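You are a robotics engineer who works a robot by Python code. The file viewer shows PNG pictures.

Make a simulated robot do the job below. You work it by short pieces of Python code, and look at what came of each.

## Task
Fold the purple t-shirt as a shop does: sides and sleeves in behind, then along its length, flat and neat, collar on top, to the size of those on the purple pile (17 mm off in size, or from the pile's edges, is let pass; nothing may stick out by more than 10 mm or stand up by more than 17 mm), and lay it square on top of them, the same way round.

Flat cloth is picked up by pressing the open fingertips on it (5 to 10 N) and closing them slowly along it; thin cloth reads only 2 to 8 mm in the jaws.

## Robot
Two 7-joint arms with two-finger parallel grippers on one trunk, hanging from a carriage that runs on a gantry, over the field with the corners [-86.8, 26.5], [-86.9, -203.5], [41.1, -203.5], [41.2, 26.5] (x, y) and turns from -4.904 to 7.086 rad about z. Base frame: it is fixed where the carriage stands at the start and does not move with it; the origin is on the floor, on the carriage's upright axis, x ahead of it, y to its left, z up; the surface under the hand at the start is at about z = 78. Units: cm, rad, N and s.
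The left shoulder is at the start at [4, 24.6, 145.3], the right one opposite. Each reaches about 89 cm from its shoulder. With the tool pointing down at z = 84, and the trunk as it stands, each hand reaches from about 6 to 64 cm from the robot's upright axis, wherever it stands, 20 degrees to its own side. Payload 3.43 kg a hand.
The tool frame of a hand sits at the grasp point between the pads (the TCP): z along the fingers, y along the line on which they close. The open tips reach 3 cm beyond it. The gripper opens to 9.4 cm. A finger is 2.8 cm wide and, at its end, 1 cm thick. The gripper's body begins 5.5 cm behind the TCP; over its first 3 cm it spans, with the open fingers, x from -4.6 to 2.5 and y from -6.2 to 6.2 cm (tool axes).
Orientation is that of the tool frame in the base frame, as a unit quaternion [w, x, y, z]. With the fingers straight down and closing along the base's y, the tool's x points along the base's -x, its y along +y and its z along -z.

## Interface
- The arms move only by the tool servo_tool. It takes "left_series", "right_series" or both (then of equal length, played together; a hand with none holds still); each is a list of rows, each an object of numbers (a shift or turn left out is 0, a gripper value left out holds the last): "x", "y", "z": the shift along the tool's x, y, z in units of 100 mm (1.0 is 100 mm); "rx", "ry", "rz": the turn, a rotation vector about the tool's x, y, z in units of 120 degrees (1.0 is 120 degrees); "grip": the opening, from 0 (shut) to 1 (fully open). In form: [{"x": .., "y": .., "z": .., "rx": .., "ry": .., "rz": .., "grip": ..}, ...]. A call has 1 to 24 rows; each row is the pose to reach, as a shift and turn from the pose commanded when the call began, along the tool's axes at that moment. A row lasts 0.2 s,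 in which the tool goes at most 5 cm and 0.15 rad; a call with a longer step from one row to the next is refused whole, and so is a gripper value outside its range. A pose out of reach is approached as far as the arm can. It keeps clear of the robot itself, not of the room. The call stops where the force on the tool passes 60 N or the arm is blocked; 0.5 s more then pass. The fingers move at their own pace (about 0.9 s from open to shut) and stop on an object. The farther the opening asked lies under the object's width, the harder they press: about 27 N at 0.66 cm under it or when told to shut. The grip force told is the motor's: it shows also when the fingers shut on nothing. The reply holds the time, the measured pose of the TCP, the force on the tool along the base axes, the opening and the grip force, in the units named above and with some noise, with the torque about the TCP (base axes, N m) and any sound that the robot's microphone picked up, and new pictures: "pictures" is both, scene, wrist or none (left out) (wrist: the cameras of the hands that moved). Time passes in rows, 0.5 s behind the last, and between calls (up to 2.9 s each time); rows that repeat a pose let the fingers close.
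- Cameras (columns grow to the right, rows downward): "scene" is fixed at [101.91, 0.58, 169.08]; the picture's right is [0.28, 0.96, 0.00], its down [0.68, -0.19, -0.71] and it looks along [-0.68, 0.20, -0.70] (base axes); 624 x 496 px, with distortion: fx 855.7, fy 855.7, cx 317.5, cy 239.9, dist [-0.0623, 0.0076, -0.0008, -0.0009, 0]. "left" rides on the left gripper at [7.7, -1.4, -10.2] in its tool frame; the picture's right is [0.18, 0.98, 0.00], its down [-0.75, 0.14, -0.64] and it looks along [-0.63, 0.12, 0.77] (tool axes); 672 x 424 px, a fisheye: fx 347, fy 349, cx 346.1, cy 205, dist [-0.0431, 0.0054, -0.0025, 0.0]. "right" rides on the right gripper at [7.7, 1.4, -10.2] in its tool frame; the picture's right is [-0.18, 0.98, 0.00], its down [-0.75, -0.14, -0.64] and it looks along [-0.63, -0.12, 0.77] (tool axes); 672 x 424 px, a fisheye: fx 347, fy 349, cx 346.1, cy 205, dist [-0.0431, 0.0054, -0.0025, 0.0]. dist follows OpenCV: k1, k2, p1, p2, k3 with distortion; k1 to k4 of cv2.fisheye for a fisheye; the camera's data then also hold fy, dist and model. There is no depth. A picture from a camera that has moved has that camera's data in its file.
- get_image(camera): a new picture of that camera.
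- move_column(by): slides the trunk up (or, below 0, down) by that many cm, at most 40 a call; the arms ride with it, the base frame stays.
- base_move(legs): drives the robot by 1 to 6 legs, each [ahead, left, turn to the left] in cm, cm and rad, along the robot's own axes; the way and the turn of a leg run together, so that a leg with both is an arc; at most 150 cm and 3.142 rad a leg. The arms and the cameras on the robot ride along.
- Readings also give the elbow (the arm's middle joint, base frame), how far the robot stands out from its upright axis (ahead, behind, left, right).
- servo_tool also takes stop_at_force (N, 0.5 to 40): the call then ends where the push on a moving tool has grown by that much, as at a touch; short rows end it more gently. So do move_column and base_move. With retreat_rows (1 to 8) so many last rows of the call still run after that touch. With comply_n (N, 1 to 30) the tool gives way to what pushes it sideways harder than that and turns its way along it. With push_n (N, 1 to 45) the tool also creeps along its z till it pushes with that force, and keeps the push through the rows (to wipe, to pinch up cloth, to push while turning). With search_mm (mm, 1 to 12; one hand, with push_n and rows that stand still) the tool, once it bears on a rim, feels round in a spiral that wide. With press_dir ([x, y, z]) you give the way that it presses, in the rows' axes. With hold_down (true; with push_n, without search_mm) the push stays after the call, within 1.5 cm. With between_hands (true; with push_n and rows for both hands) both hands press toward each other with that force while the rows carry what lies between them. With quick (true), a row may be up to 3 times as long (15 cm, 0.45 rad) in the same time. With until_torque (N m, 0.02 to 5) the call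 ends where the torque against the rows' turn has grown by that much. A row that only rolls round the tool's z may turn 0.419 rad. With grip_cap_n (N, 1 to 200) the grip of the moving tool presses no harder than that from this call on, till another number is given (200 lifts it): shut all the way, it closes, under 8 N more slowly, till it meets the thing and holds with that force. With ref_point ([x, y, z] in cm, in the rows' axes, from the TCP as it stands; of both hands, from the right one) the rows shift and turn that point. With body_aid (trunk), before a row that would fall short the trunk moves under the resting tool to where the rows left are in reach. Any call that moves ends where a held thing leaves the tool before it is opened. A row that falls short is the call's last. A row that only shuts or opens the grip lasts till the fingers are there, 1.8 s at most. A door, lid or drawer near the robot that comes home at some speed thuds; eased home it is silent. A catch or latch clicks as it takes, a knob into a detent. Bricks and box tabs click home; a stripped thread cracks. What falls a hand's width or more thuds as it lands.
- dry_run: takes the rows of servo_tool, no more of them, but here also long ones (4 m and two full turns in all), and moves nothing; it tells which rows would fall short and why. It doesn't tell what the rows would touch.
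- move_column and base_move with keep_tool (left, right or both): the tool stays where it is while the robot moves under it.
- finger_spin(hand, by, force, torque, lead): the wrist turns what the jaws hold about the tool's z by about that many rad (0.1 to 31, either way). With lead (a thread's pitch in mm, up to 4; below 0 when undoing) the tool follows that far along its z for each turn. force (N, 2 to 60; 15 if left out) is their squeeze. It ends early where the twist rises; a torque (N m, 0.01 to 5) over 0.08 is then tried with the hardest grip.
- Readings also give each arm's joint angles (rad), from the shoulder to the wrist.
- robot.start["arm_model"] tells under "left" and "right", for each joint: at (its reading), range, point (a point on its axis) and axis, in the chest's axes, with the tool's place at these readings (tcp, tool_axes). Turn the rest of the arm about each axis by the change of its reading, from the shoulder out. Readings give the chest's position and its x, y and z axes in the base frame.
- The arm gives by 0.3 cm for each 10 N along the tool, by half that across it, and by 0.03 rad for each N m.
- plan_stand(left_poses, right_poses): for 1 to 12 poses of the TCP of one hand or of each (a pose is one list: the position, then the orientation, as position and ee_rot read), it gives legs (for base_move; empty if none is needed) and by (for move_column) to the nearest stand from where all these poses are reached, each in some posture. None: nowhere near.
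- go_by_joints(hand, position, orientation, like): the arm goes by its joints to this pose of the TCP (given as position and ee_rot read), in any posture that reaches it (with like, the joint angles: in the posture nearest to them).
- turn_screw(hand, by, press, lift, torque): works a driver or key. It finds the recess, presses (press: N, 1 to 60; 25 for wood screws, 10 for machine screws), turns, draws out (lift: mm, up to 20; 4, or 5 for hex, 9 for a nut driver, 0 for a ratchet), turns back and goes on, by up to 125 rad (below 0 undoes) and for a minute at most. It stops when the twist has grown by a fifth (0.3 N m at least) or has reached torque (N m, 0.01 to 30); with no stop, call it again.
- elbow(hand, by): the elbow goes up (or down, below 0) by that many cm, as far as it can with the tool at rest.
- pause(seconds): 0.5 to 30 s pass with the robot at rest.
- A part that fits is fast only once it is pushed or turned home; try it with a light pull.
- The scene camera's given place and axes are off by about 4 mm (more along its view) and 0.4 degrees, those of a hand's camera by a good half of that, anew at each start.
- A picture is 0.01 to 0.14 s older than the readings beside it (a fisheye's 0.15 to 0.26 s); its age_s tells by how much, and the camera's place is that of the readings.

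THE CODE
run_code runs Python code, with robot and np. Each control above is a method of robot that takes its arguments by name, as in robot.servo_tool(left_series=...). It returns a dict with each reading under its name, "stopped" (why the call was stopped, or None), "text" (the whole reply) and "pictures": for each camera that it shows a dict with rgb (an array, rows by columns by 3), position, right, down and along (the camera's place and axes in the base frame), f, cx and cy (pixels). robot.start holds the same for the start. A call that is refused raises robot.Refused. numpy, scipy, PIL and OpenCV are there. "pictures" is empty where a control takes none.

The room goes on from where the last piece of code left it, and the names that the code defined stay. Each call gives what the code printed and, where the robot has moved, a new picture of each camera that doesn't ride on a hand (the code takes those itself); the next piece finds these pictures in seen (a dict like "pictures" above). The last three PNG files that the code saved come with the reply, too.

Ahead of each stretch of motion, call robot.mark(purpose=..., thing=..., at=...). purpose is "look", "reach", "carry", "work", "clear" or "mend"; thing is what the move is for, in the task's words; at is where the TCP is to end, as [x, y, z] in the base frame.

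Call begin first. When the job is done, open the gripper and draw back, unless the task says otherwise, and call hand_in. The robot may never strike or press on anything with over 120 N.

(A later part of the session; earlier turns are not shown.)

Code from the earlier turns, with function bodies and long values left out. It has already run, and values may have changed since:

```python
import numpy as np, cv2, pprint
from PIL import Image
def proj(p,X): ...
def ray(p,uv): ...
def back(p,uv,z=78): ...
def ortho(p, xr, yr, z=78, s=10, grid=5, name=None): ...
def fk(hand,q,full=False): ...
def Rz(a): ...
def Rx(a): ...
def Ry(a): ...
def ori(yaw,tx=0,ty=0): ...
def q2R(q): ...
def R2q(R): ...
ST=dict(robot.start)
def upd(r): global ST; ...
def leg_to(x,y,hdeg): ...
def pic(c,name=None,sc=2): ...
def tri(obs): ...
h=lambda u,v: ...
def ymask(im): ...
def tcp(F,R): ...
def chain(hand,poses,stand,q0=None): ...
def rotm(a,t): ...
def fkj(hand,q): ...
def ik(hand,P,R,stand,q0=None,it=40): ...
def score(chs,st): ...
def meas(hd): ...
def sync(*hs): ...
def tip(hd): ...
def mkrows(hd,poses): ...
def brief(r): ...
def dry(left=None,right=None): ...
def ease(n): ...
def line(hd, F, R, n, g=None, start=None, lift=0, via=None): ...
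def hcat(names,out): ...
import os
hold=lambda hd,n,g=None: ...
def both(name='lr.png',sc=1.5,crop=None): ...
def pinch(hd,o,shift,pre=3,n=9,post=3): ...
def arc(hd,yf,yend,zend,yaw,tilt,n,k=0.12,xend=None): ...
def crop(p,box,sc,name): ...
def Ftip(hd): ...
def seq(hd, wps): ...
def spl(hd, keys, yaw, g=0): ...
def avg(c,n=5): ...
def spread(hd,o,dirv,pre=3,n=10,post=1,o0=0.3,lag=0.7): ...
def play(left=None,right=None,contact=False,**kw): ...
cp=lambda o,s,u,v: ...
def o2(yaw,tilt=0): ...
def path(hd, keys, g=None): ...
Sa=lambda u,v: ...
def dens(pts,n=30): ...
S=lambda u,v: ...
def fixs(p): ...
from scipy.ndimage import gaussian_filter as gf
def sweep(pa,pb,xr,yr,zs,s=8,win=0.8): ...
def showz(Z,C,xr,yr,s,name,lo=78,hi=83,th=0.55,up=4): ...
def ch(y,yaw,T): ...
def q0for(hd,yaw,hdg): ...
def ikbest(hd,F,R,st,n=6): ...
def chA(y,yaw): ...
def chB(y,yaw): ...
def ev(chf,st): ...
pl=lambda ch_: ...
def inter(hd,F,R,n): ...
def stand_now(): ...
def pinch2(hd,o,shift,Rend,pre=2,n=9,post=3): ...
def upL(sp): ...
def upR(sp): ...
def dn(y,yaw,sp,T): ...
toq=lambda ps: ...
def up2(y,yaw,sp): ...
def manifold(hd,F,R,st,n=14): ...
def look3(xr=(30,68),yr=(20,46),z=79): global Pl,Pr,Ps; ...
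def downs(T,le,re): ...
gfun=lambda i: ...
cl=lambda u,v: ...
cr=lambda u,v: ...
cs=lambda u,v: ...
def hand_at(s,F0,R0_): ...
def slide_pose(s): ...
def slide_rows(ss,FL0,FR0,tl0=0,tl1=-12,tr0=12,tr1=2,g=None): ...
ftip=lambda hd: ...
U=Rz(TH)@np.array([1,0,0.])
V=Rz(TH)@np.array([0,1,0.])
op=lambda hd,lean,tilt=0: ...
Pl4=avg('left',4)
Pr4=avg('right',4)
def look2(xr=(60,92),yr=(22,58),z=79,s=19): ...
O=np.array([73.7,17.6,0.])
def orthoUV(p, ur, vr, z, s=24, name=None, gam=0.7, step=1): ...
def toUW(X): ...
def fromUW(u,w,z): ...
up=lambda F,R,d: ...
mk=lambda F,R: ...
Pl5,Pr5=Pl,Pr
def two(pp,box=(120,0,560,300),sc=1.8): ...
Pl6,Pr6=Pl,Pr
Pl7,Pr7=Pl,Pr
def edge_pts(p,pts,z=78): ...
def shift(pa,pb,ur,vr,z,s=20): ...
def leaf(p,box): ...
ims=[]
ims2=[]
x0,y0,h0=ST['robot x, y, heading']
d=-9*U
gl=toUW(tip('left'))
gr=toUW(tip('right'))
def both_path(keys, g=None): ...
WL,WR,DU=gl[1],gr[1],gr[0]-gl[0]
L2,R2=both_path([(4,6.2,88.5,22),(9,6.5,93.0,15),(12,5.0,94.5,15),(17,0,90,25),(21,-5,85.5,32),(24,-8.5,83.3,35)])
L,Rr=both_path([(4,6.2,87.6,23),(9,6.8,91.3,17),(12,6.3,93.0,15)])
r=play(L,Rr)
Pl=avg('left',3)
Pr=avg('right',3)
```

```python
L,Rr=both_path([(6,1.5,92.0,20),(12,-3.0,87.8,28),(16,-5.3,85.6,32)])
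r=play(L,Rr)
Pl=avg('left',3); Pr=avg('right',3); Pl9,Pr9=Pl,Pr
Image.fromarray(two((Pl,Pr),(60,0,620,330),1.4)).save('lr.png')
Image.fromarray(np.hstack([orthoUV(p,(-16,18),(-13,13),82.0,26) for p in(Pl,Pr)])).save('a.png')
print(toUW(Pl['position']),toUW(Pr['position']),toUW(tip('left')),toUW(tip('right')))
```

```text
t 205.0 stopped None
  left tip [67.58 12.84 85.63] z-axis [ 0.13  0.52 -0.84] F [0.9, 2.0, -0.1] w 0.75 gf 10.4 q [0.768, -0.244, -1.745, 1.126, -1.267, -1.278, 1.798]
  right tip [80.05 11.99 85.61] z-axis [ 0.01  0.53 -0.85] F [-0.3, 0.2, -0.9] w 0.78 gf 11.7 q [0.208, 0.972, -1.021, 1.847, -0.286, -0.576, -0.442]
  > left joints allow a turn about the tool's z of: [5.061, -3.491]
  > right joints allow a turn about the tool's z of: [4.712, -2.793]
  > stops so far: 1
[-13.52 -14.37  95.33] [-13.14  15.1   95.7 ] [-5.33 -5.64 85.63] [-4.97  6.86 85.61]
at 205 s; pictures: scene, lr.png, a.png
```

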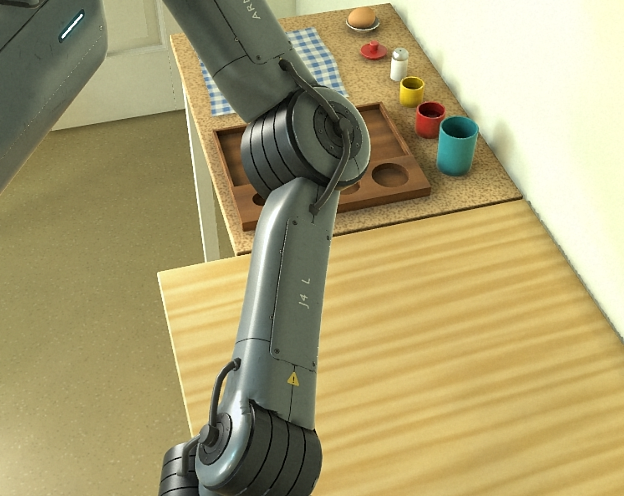

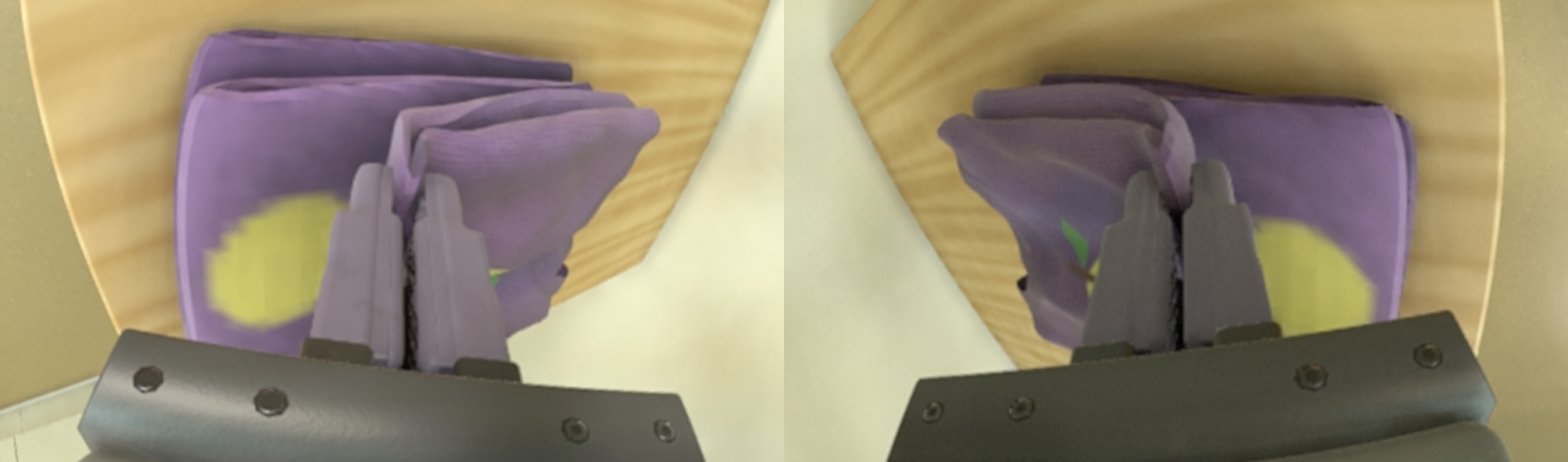

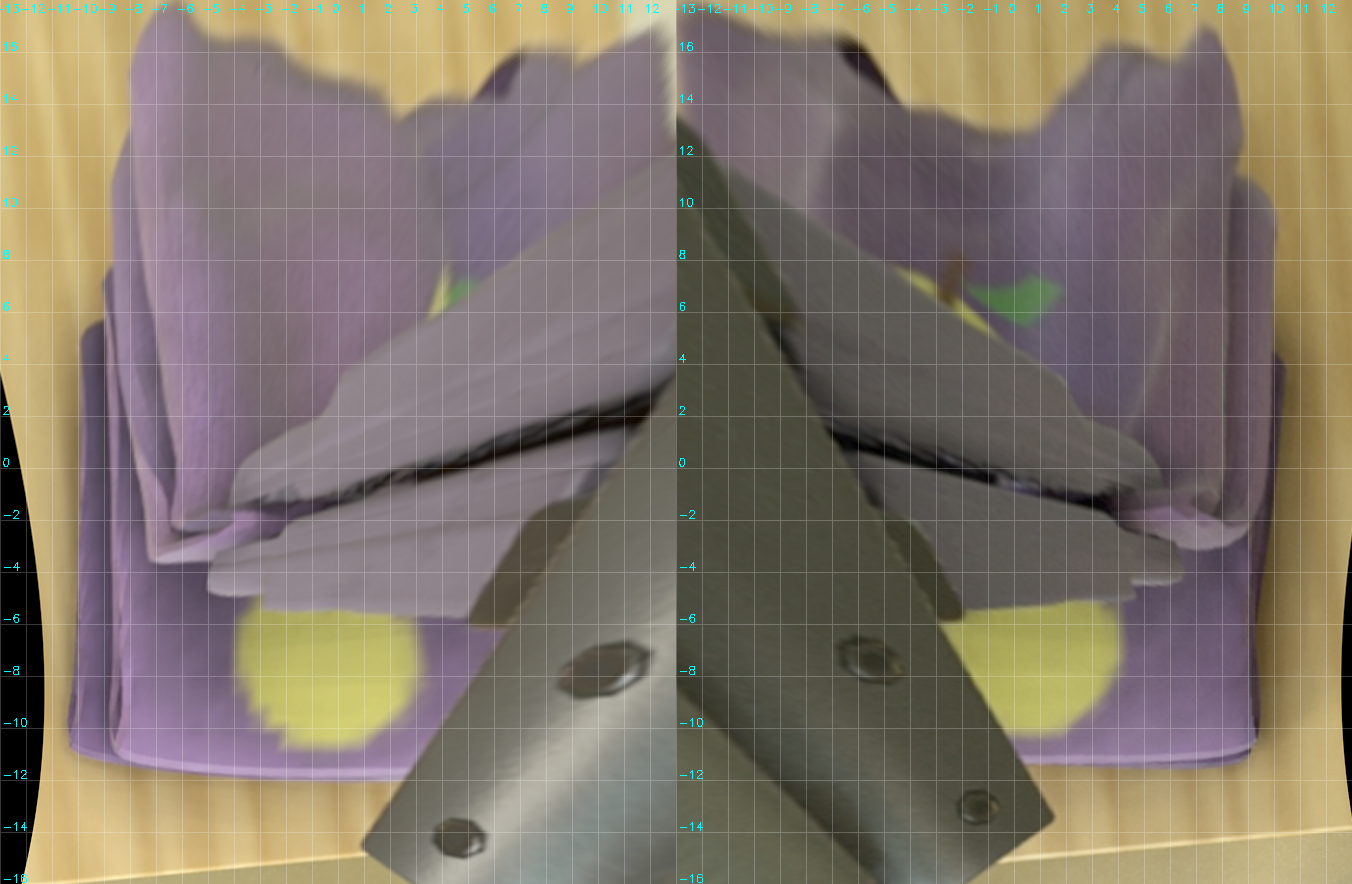

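```python
L,Rr=both_path([(4,-7.3,84.2,33,-0.3),(8,-9.0,83.0,34,-0.4)])
dry(L,Rr)
r=play(L,Rr)
Pl=avg('left',3); Pr=avg('right',3); Pl10,Pr10=Pl,Pr
Image.fromarray(two((Pl,Pr),(60,0,620,330),1.4)).save('lr.png')
Image.fromarray(np.hstack([orthoUV(p,(-16,18),(-13,13),82.0,26) for p in(Pl,Pr)])).save('a.png')
print(toUW(Pl['position']),toUW(Pr['position']),toUW(tip('left')),toUW(tip('right')))
```

```text
every row is in reach
t 207.1 stopped None
  left tip [67.    9.42 83.16] z-axis [ 0.12  0.55 -0.82] F [0.5, 2.0, 4.1] w 0.8 gf 11.9 q [0.661, -0.279, -1.777, 1.056, -1.101, -1.382, 1.672]
  right tip [79.37  8.74 83.1 ] z-axis [ 0.01  0.57 -0.82] F [-0.6, 0.4, 2.4] w 0.85 gf 13.9 q [0.105, 0.998, -1.066, 1.829, -0.077, -0.503, -0.552]
  > left joints allow a turn about the tool's z of: [0.0, -2.967]
  > right joints allow a turn about the tool's z of: [4.712, -2.618]
  > stops so far: 1
[-17.45 -14.49  92.58] [-16.95  14.68  92.79] [-8.78 -5.89 83.16] [-8.27  6.49 83.1 ]
at 207 s; pictures: scene, lr.png, a.png
```

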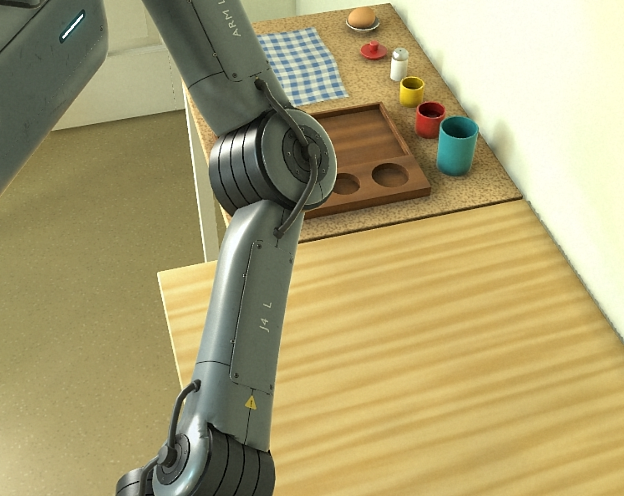

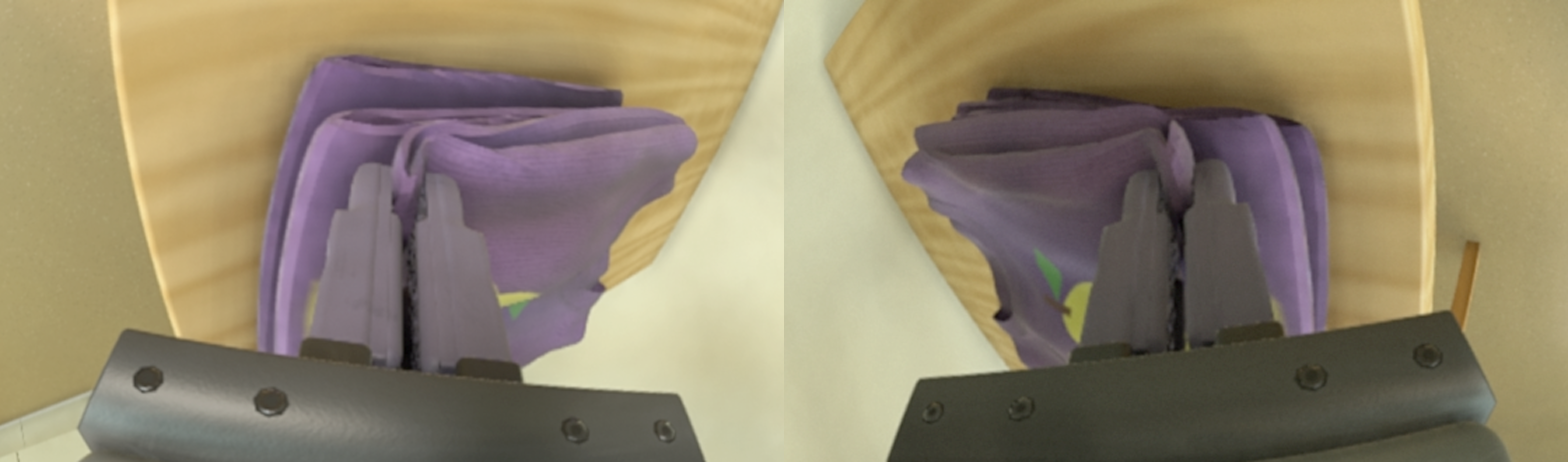

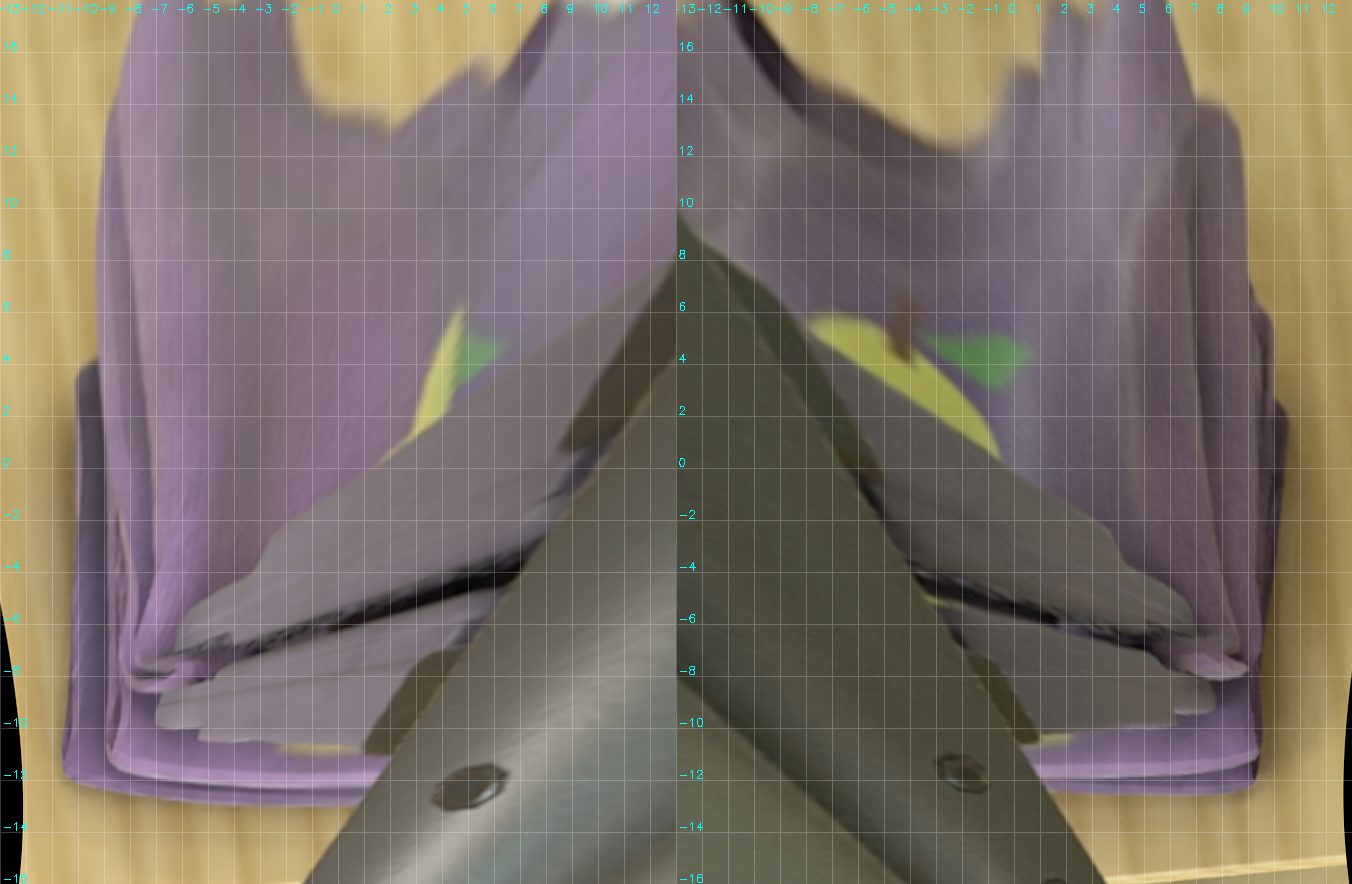

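```python
Image.fromarray(np.hstack([orthoUV(p,(-14,18),(-13,13),84.0,26) for p in(Pl,Pr)])).save('a.png')
crop(Pl,(340,50,580,290),5,'b.png'); crop(Pr,(120,50,360,290),5,'c.png')
```

```text
at 207 s; pictures: a.png, b.png, c.png
```

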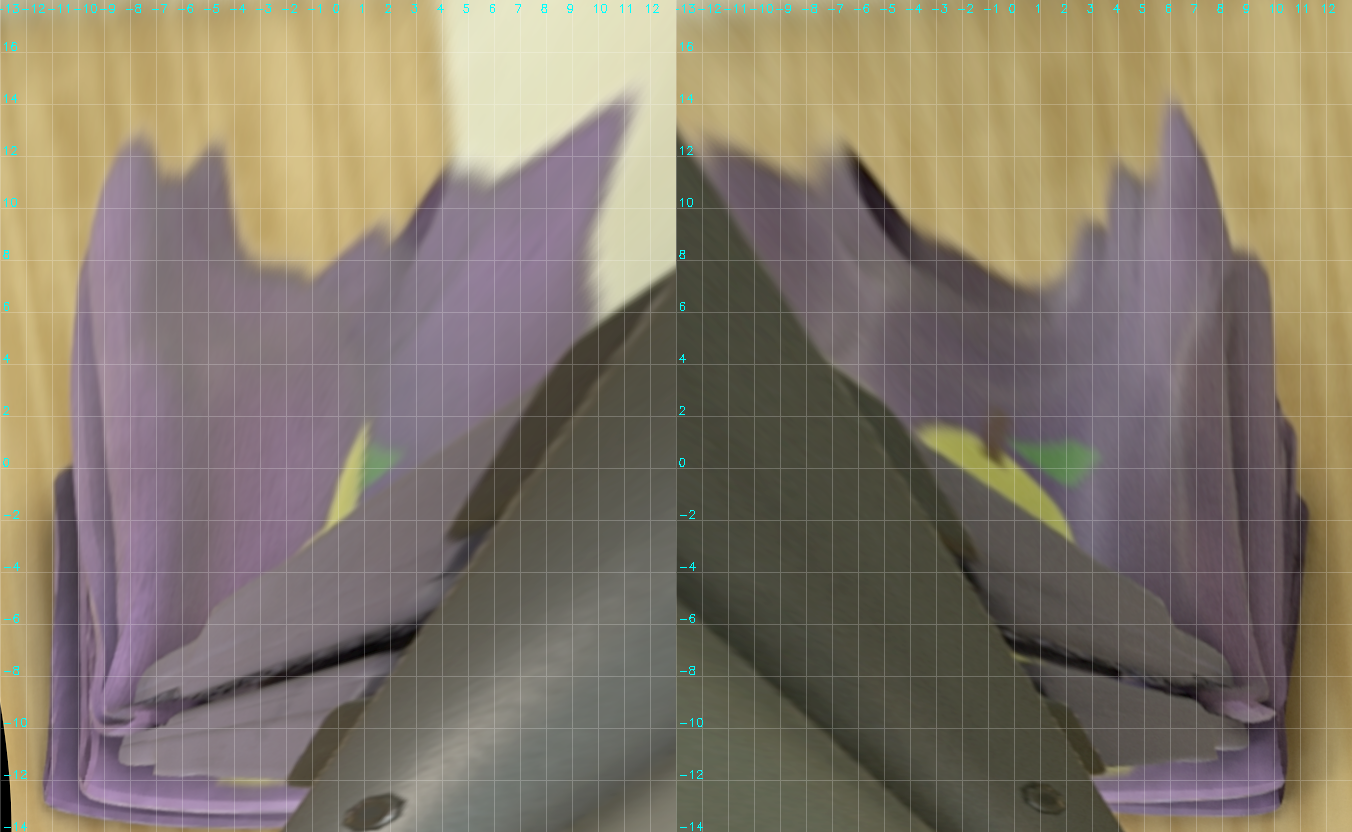

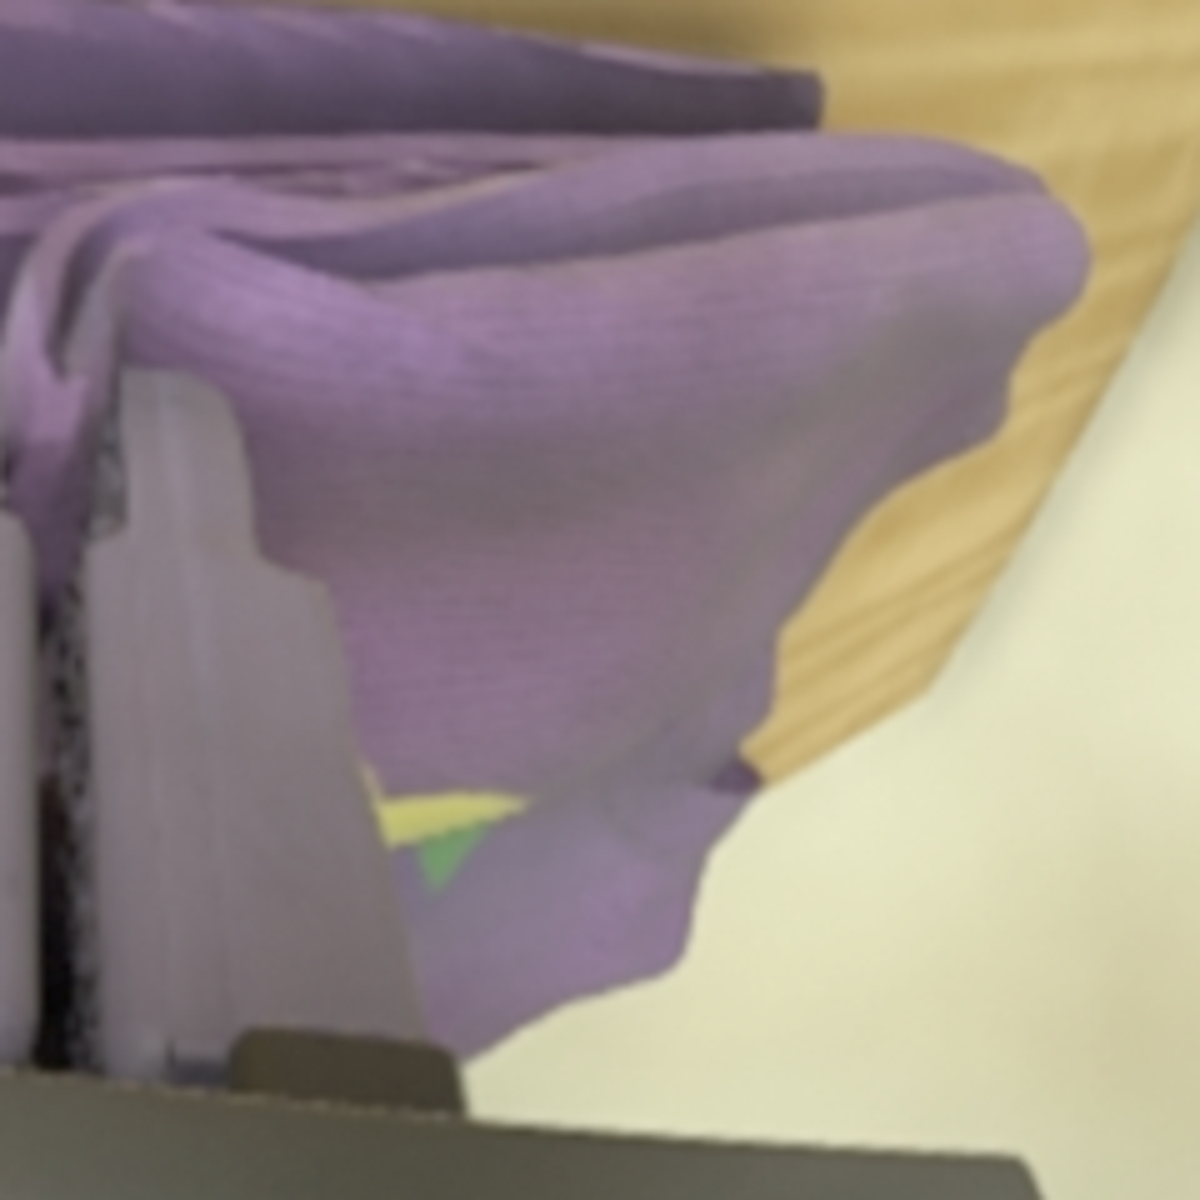

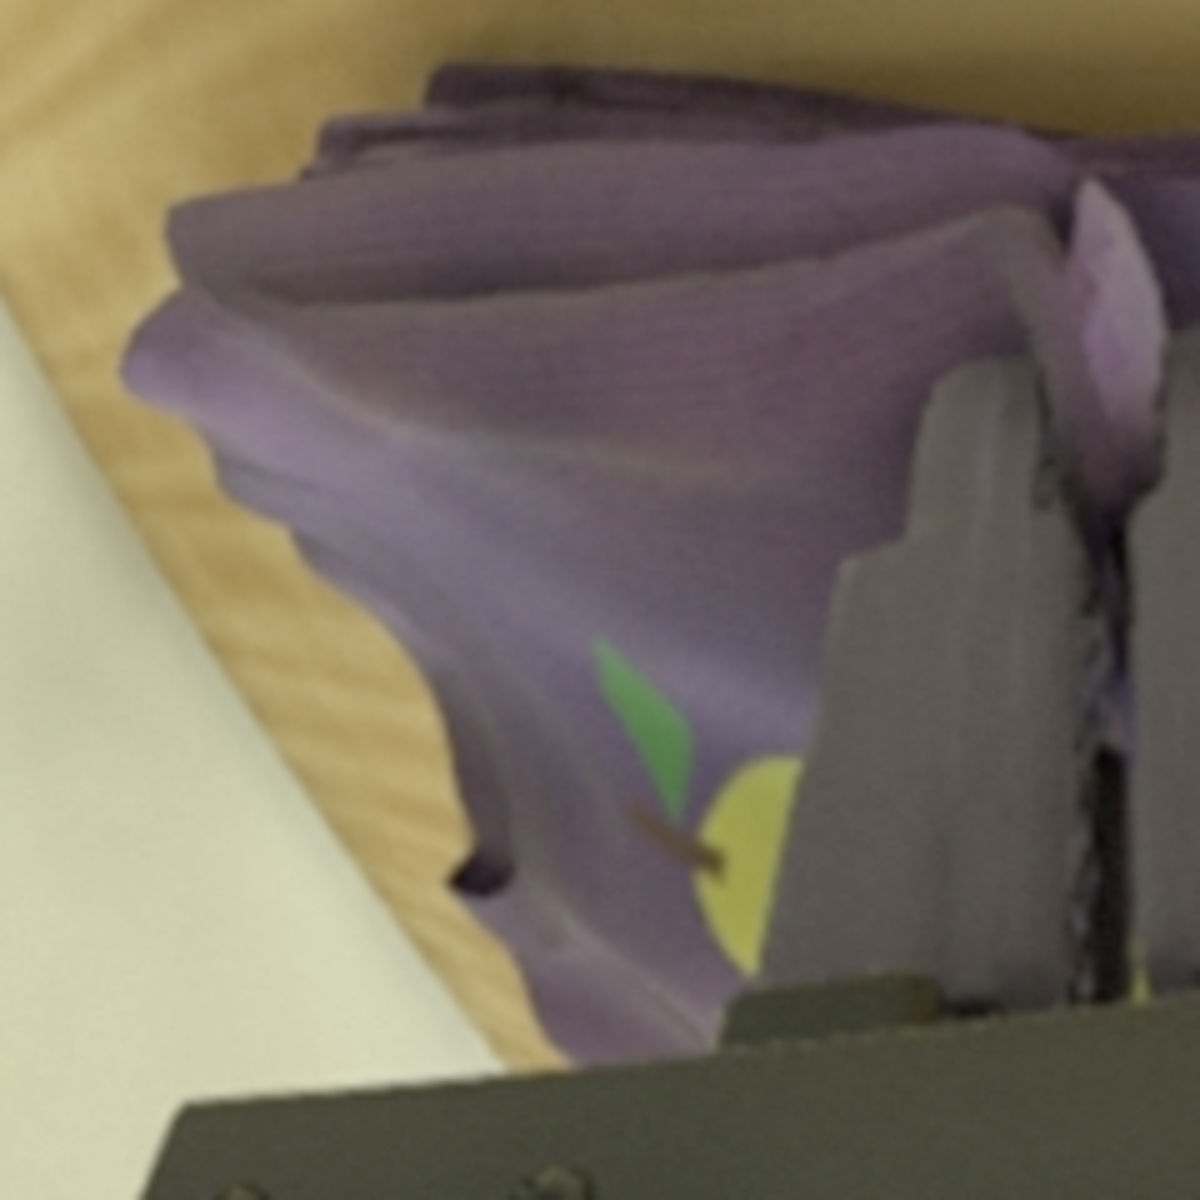

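```python
robot.mark(purpose='clear',thing='purple t-shirt',at=list(fromUW(-4,-6,91)))
gf_=lambda i: None if i<3 else (1.9 if i<17 else 8.5)
keys=[(2,-9.3,83.3,31,-0.4),(3,-9.3,83.3,31,-0.4),(5,-9.3,83.32,31,-0.4),(8,-10.6,83.7,22,-0.4),(11,-11.6,83.4,12,-0.4),(13,-11.6,82.8,10,-0.4),(14,-11.6,82.8,10,-0.4),(17,-11.0,86.5,8,-0.5),(23,-3.0,89.0,0,-0.4)]
L,Rr=both_path(keys,gf_)
dry(L,Rr)
```

```text
every row is in reach
at 207 s; pictures: scene
```

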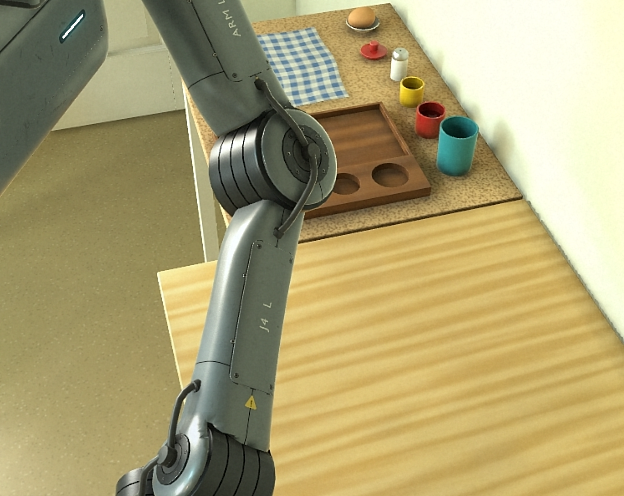

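```python
r=play(L[:14],Rr[:14],contact=True)
Pl=avg('left',3); Pr=avg('right',3)
Image.fromarray(two((Pl,Pr),(60,0,620,330),1.4)).save('lr.png')
```

```text
t 210.7 stopped None
  left tip [66.63  6.46 82.88] z-axis [ 0.11  0.16 -0.98] F [-0.2, 0.8, 4.5] w 1.93 gf 0.8 q [0.675, -0.138, -1.583, 1.21, -1.141, -1.037, 1.546]
  right tip [78.98  5.77 82.92] z-axis [-0.04  0.18 -0.98] F [0.5, 0.1, 2.7] w 1.87 gf 0.2 q [0.316, 0.897, -0.993, 1.78, -0.892, -0.681, -0.096]
  > left joints allow a turn about the tool's z of: [5.061, -3.491]
  > right joints allow a turn about the tool's z of: [5.061, -3.142]
  > stops so far: 1
at 211 s; pictures: scene, lr.png
```

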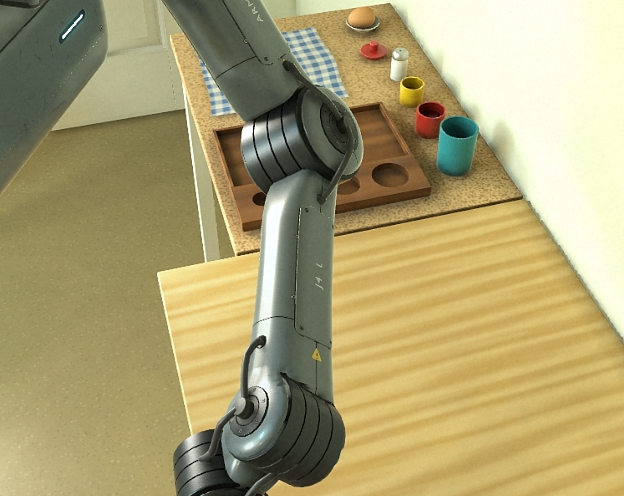

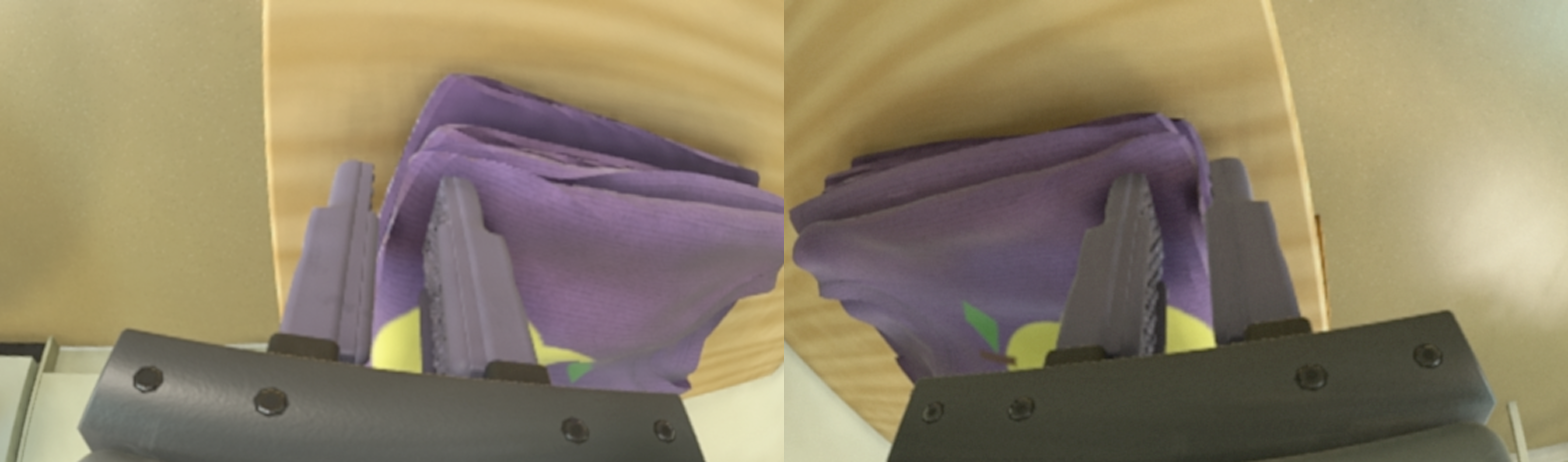

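```python
L,Rr=both_path([(3,-11.3,86.0,8,-0.5),(6,-7.5,89.0,4,-0.5)],lambda i:1.9 if i<3 else 9.0)
r=play(L,Rr)
PlA=avg('left',4); PrA=avg('right',4)
L,Rr=both_path([(5,-1.5,89.0,0,-0.5)],9.0)
r=play(L,Rr)
PlB=avg('left',4); PrB=avg('right',4); Pl,Pr=PlB,PrB
Image.fromarray(np.vstack([two((PlA,PrA),(60,0,620,300),1.4),two((Pl,Pr),(60,0,620,300),1.4)])).save('lr.png')
Image.fromarray(np.hstack([orthoUV(p,(-16,16),(-13,13),82.0,26) for p in(Pl,Pr)])).save('a.png')
print(toUW(Pl['position']),toUW(Pr['position']))
```

```text
t 212.6 stopped None
  left tip [66.8  10.63 88.92] z-axis [ 0.1   0.05 -0.99] F [0.4, 0.2, -0.3] w 8.96 gf 0.0 q [0.787, -0.065, -1.447, 1.332, -1.389, -0.874, 1.669]
  right tip [79.28  9.78 88.93] z-axis [-0.04  0.07 -1.  ] F [-0.5, -0.7, -0.6] w 8.98 gf 0.1 q [0.576, 0.792, -1.025, 1.751, -1.321, -0.635, 0.227]
  > left joints allow a turn about the tool's z of: [5.236, -1.396]
  > right joints allow a turn about the tool's z of: [2.793, -3.316]
  > stops so far: 1
t 214.1 stopped None
  left tip [67.53 16.58 88.91] z-axis [ 0.08 -0.01 -1.  ] F [-0.1, -0.8, 0.4] w 8.96 gf 0.0 q [0.934, -0.019, -1.51, 1.232, -1.297, -0.62, 1.543]
  right tip [79.84 15.92 88.94] z-axis [-0.06  0.   -1.  ] F [-0.1, 0.9, -0.3] w 8.98 gf 0.0 q [0.913, 0.649, -1.36, 1.497, -1.29, -0.436, 0.291]
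  > left joints allow a turn about the tool's z of: [5.236, -2.094]
  > right joints allow a turn about the tool's z of: [2.793, -3.665]
  > stops so far: 1
[ -3.04 -14.89 101.46] [ -2.5   14.7  101.75]
at 214 s; pictures: scene, lr.png, a.png
```

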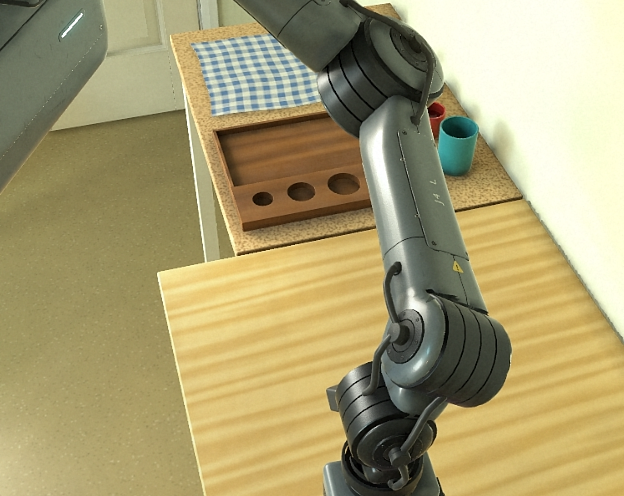

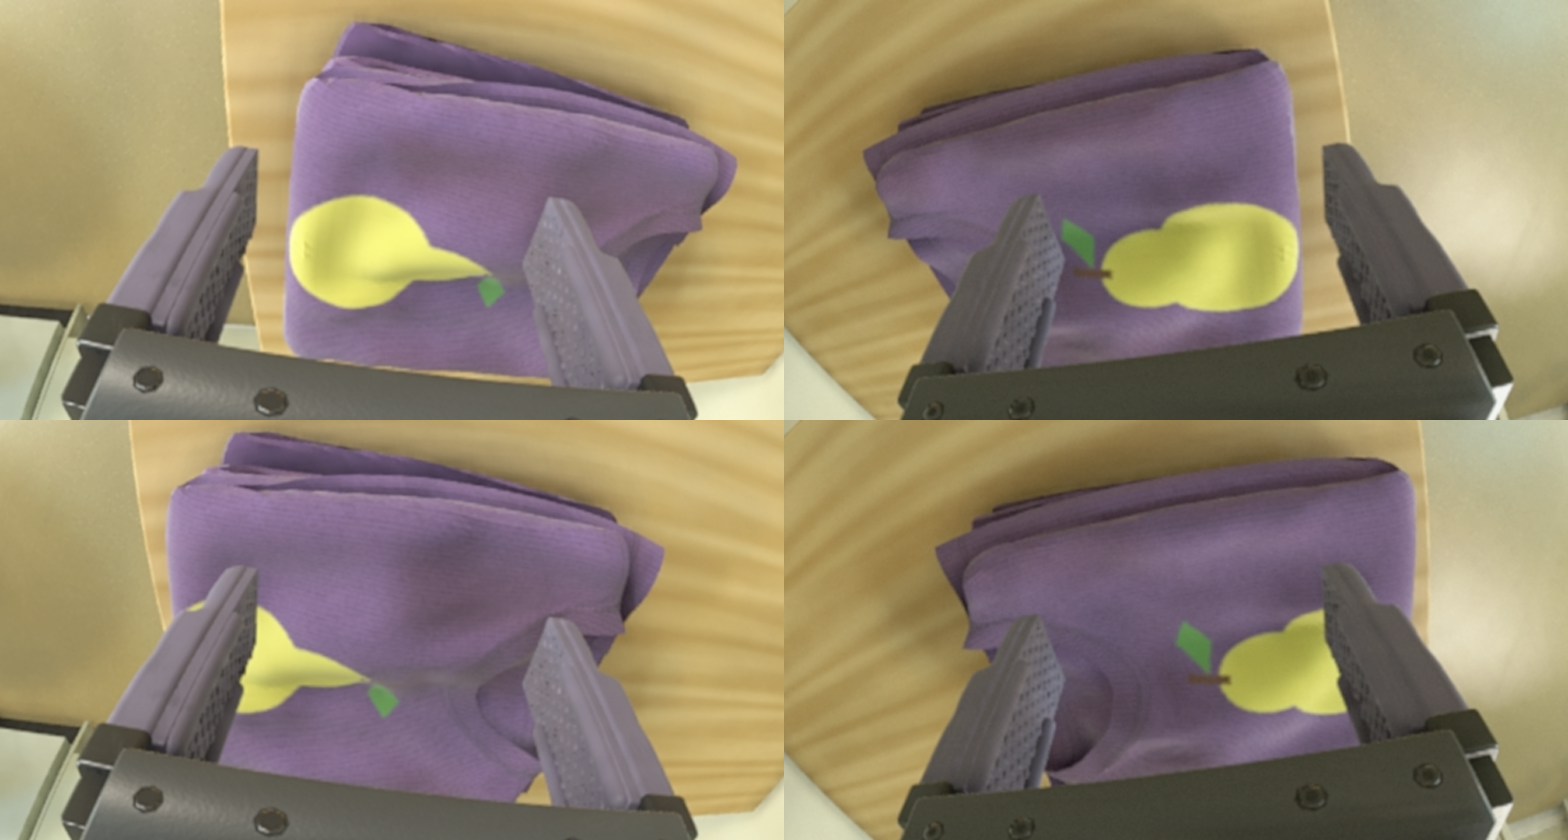

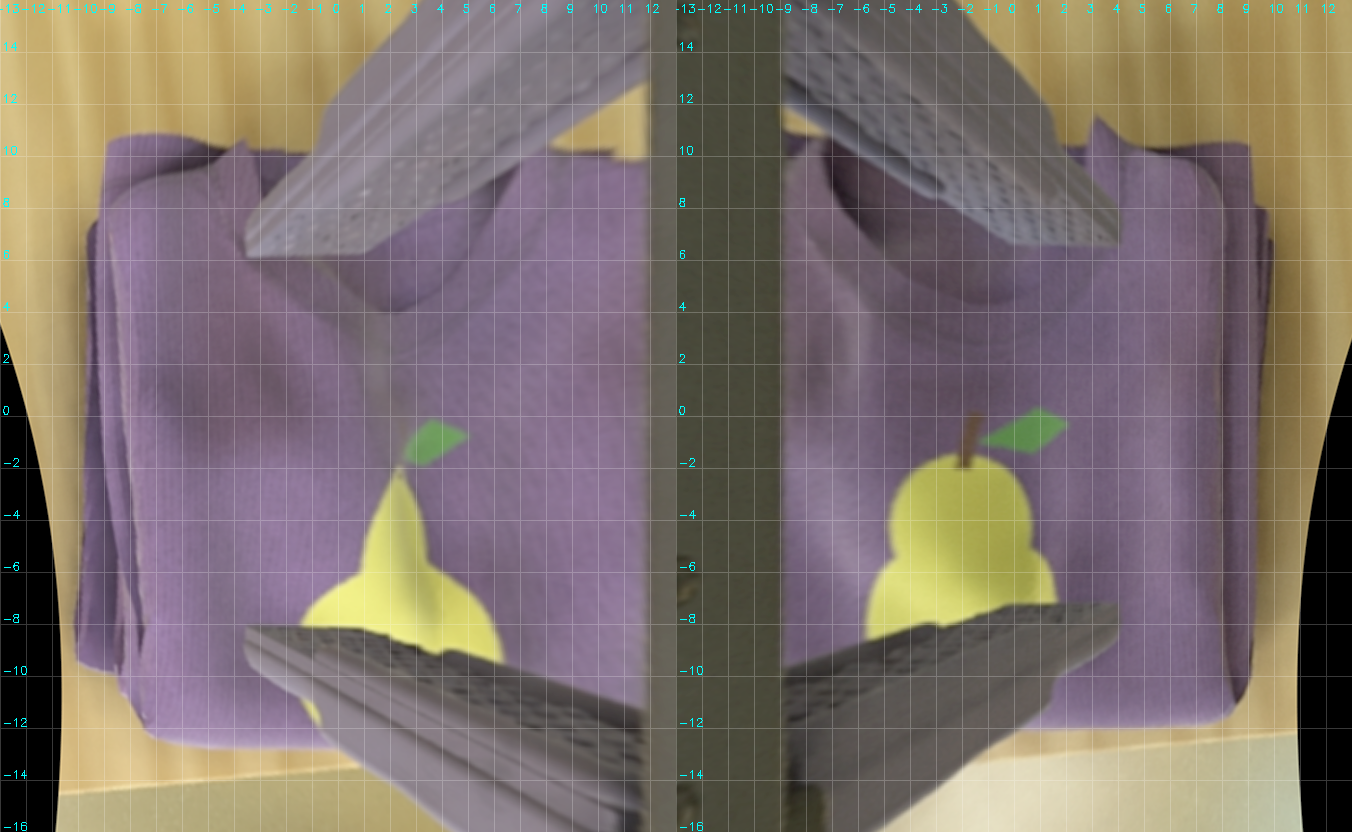

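```python
def fourUV(ps,ur,vr,z,s,name):
    Image.fromarray(np.hstack([orthoUV(p,ur,vr,z,s) for p in ps])).save(name)
crop(PlB,(380,20,560,290),4,'a.png'); crop(PlA,(430,60,610,290),4,'b.png'); hcat(['a.png','b.png'],'l.png'); os.remove('a.png'); os.remove('b.png')
crop(PrB,(150,30,330,280),4,'a.png'); crop(PrA,(100,50,280,280),4,'b.png'); hcat(['a.png','b.png'],'r.png'); os.remove('a.png'); os.remove('b.png')
def sweepUW(pa,pb,ur,wr,zs,s=8,win=0.7):
    ws=np.arange(wr[0],wr[1],1/s); us=np.arange(ur[1],ur[0],-1/s); W,UU=np.meshgrid(ws,us); sc=[]
    for z in zs:
        X=O+UU[...,None]*U-W[...,None]*V+np.array([0,0,z]); A=[]
        for p in(pa,pb):
            Q=proj(p,X).astype(np.float32); A.append(np.log(cv2.remap(p['rgb'],Q[...,0],Q[...,1],cv2.INTER_CUBIC).astype(float).mean(2)+5))
        A=[gf(a,0.12*s)-gf(a,0.8*s) for a in A]; w=win*s
        sc.append(gf(A[0]*A[1],w)/np.sqrt(gf(A[0]**2,w)*gf(A[1]**2,w)+1e-9))
    sc=np.array(sc); return zs[sc.argmax(0)],sc.max(0)
zs=np.arange(77,87,0.1); ur=(-15,15); wr=(-13,13)
Z,C=sweepUW(PlA,PlB,ur,wr,zs); showz(Z,C,wr,ur,8,'a.png',81,86,th=0.5)
Z,C=sweepUW(PrA,PrB,ur,wr,zs); showz(Z,C,wr,ur,8,'b.png',81,86,th=0.5); hcat(['a.png','b.png'],'z.png'); os.remove('a.png'); os.remove('b.png')
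```

```text
at 214 s; pictures: l.png, r.png, z.png
```

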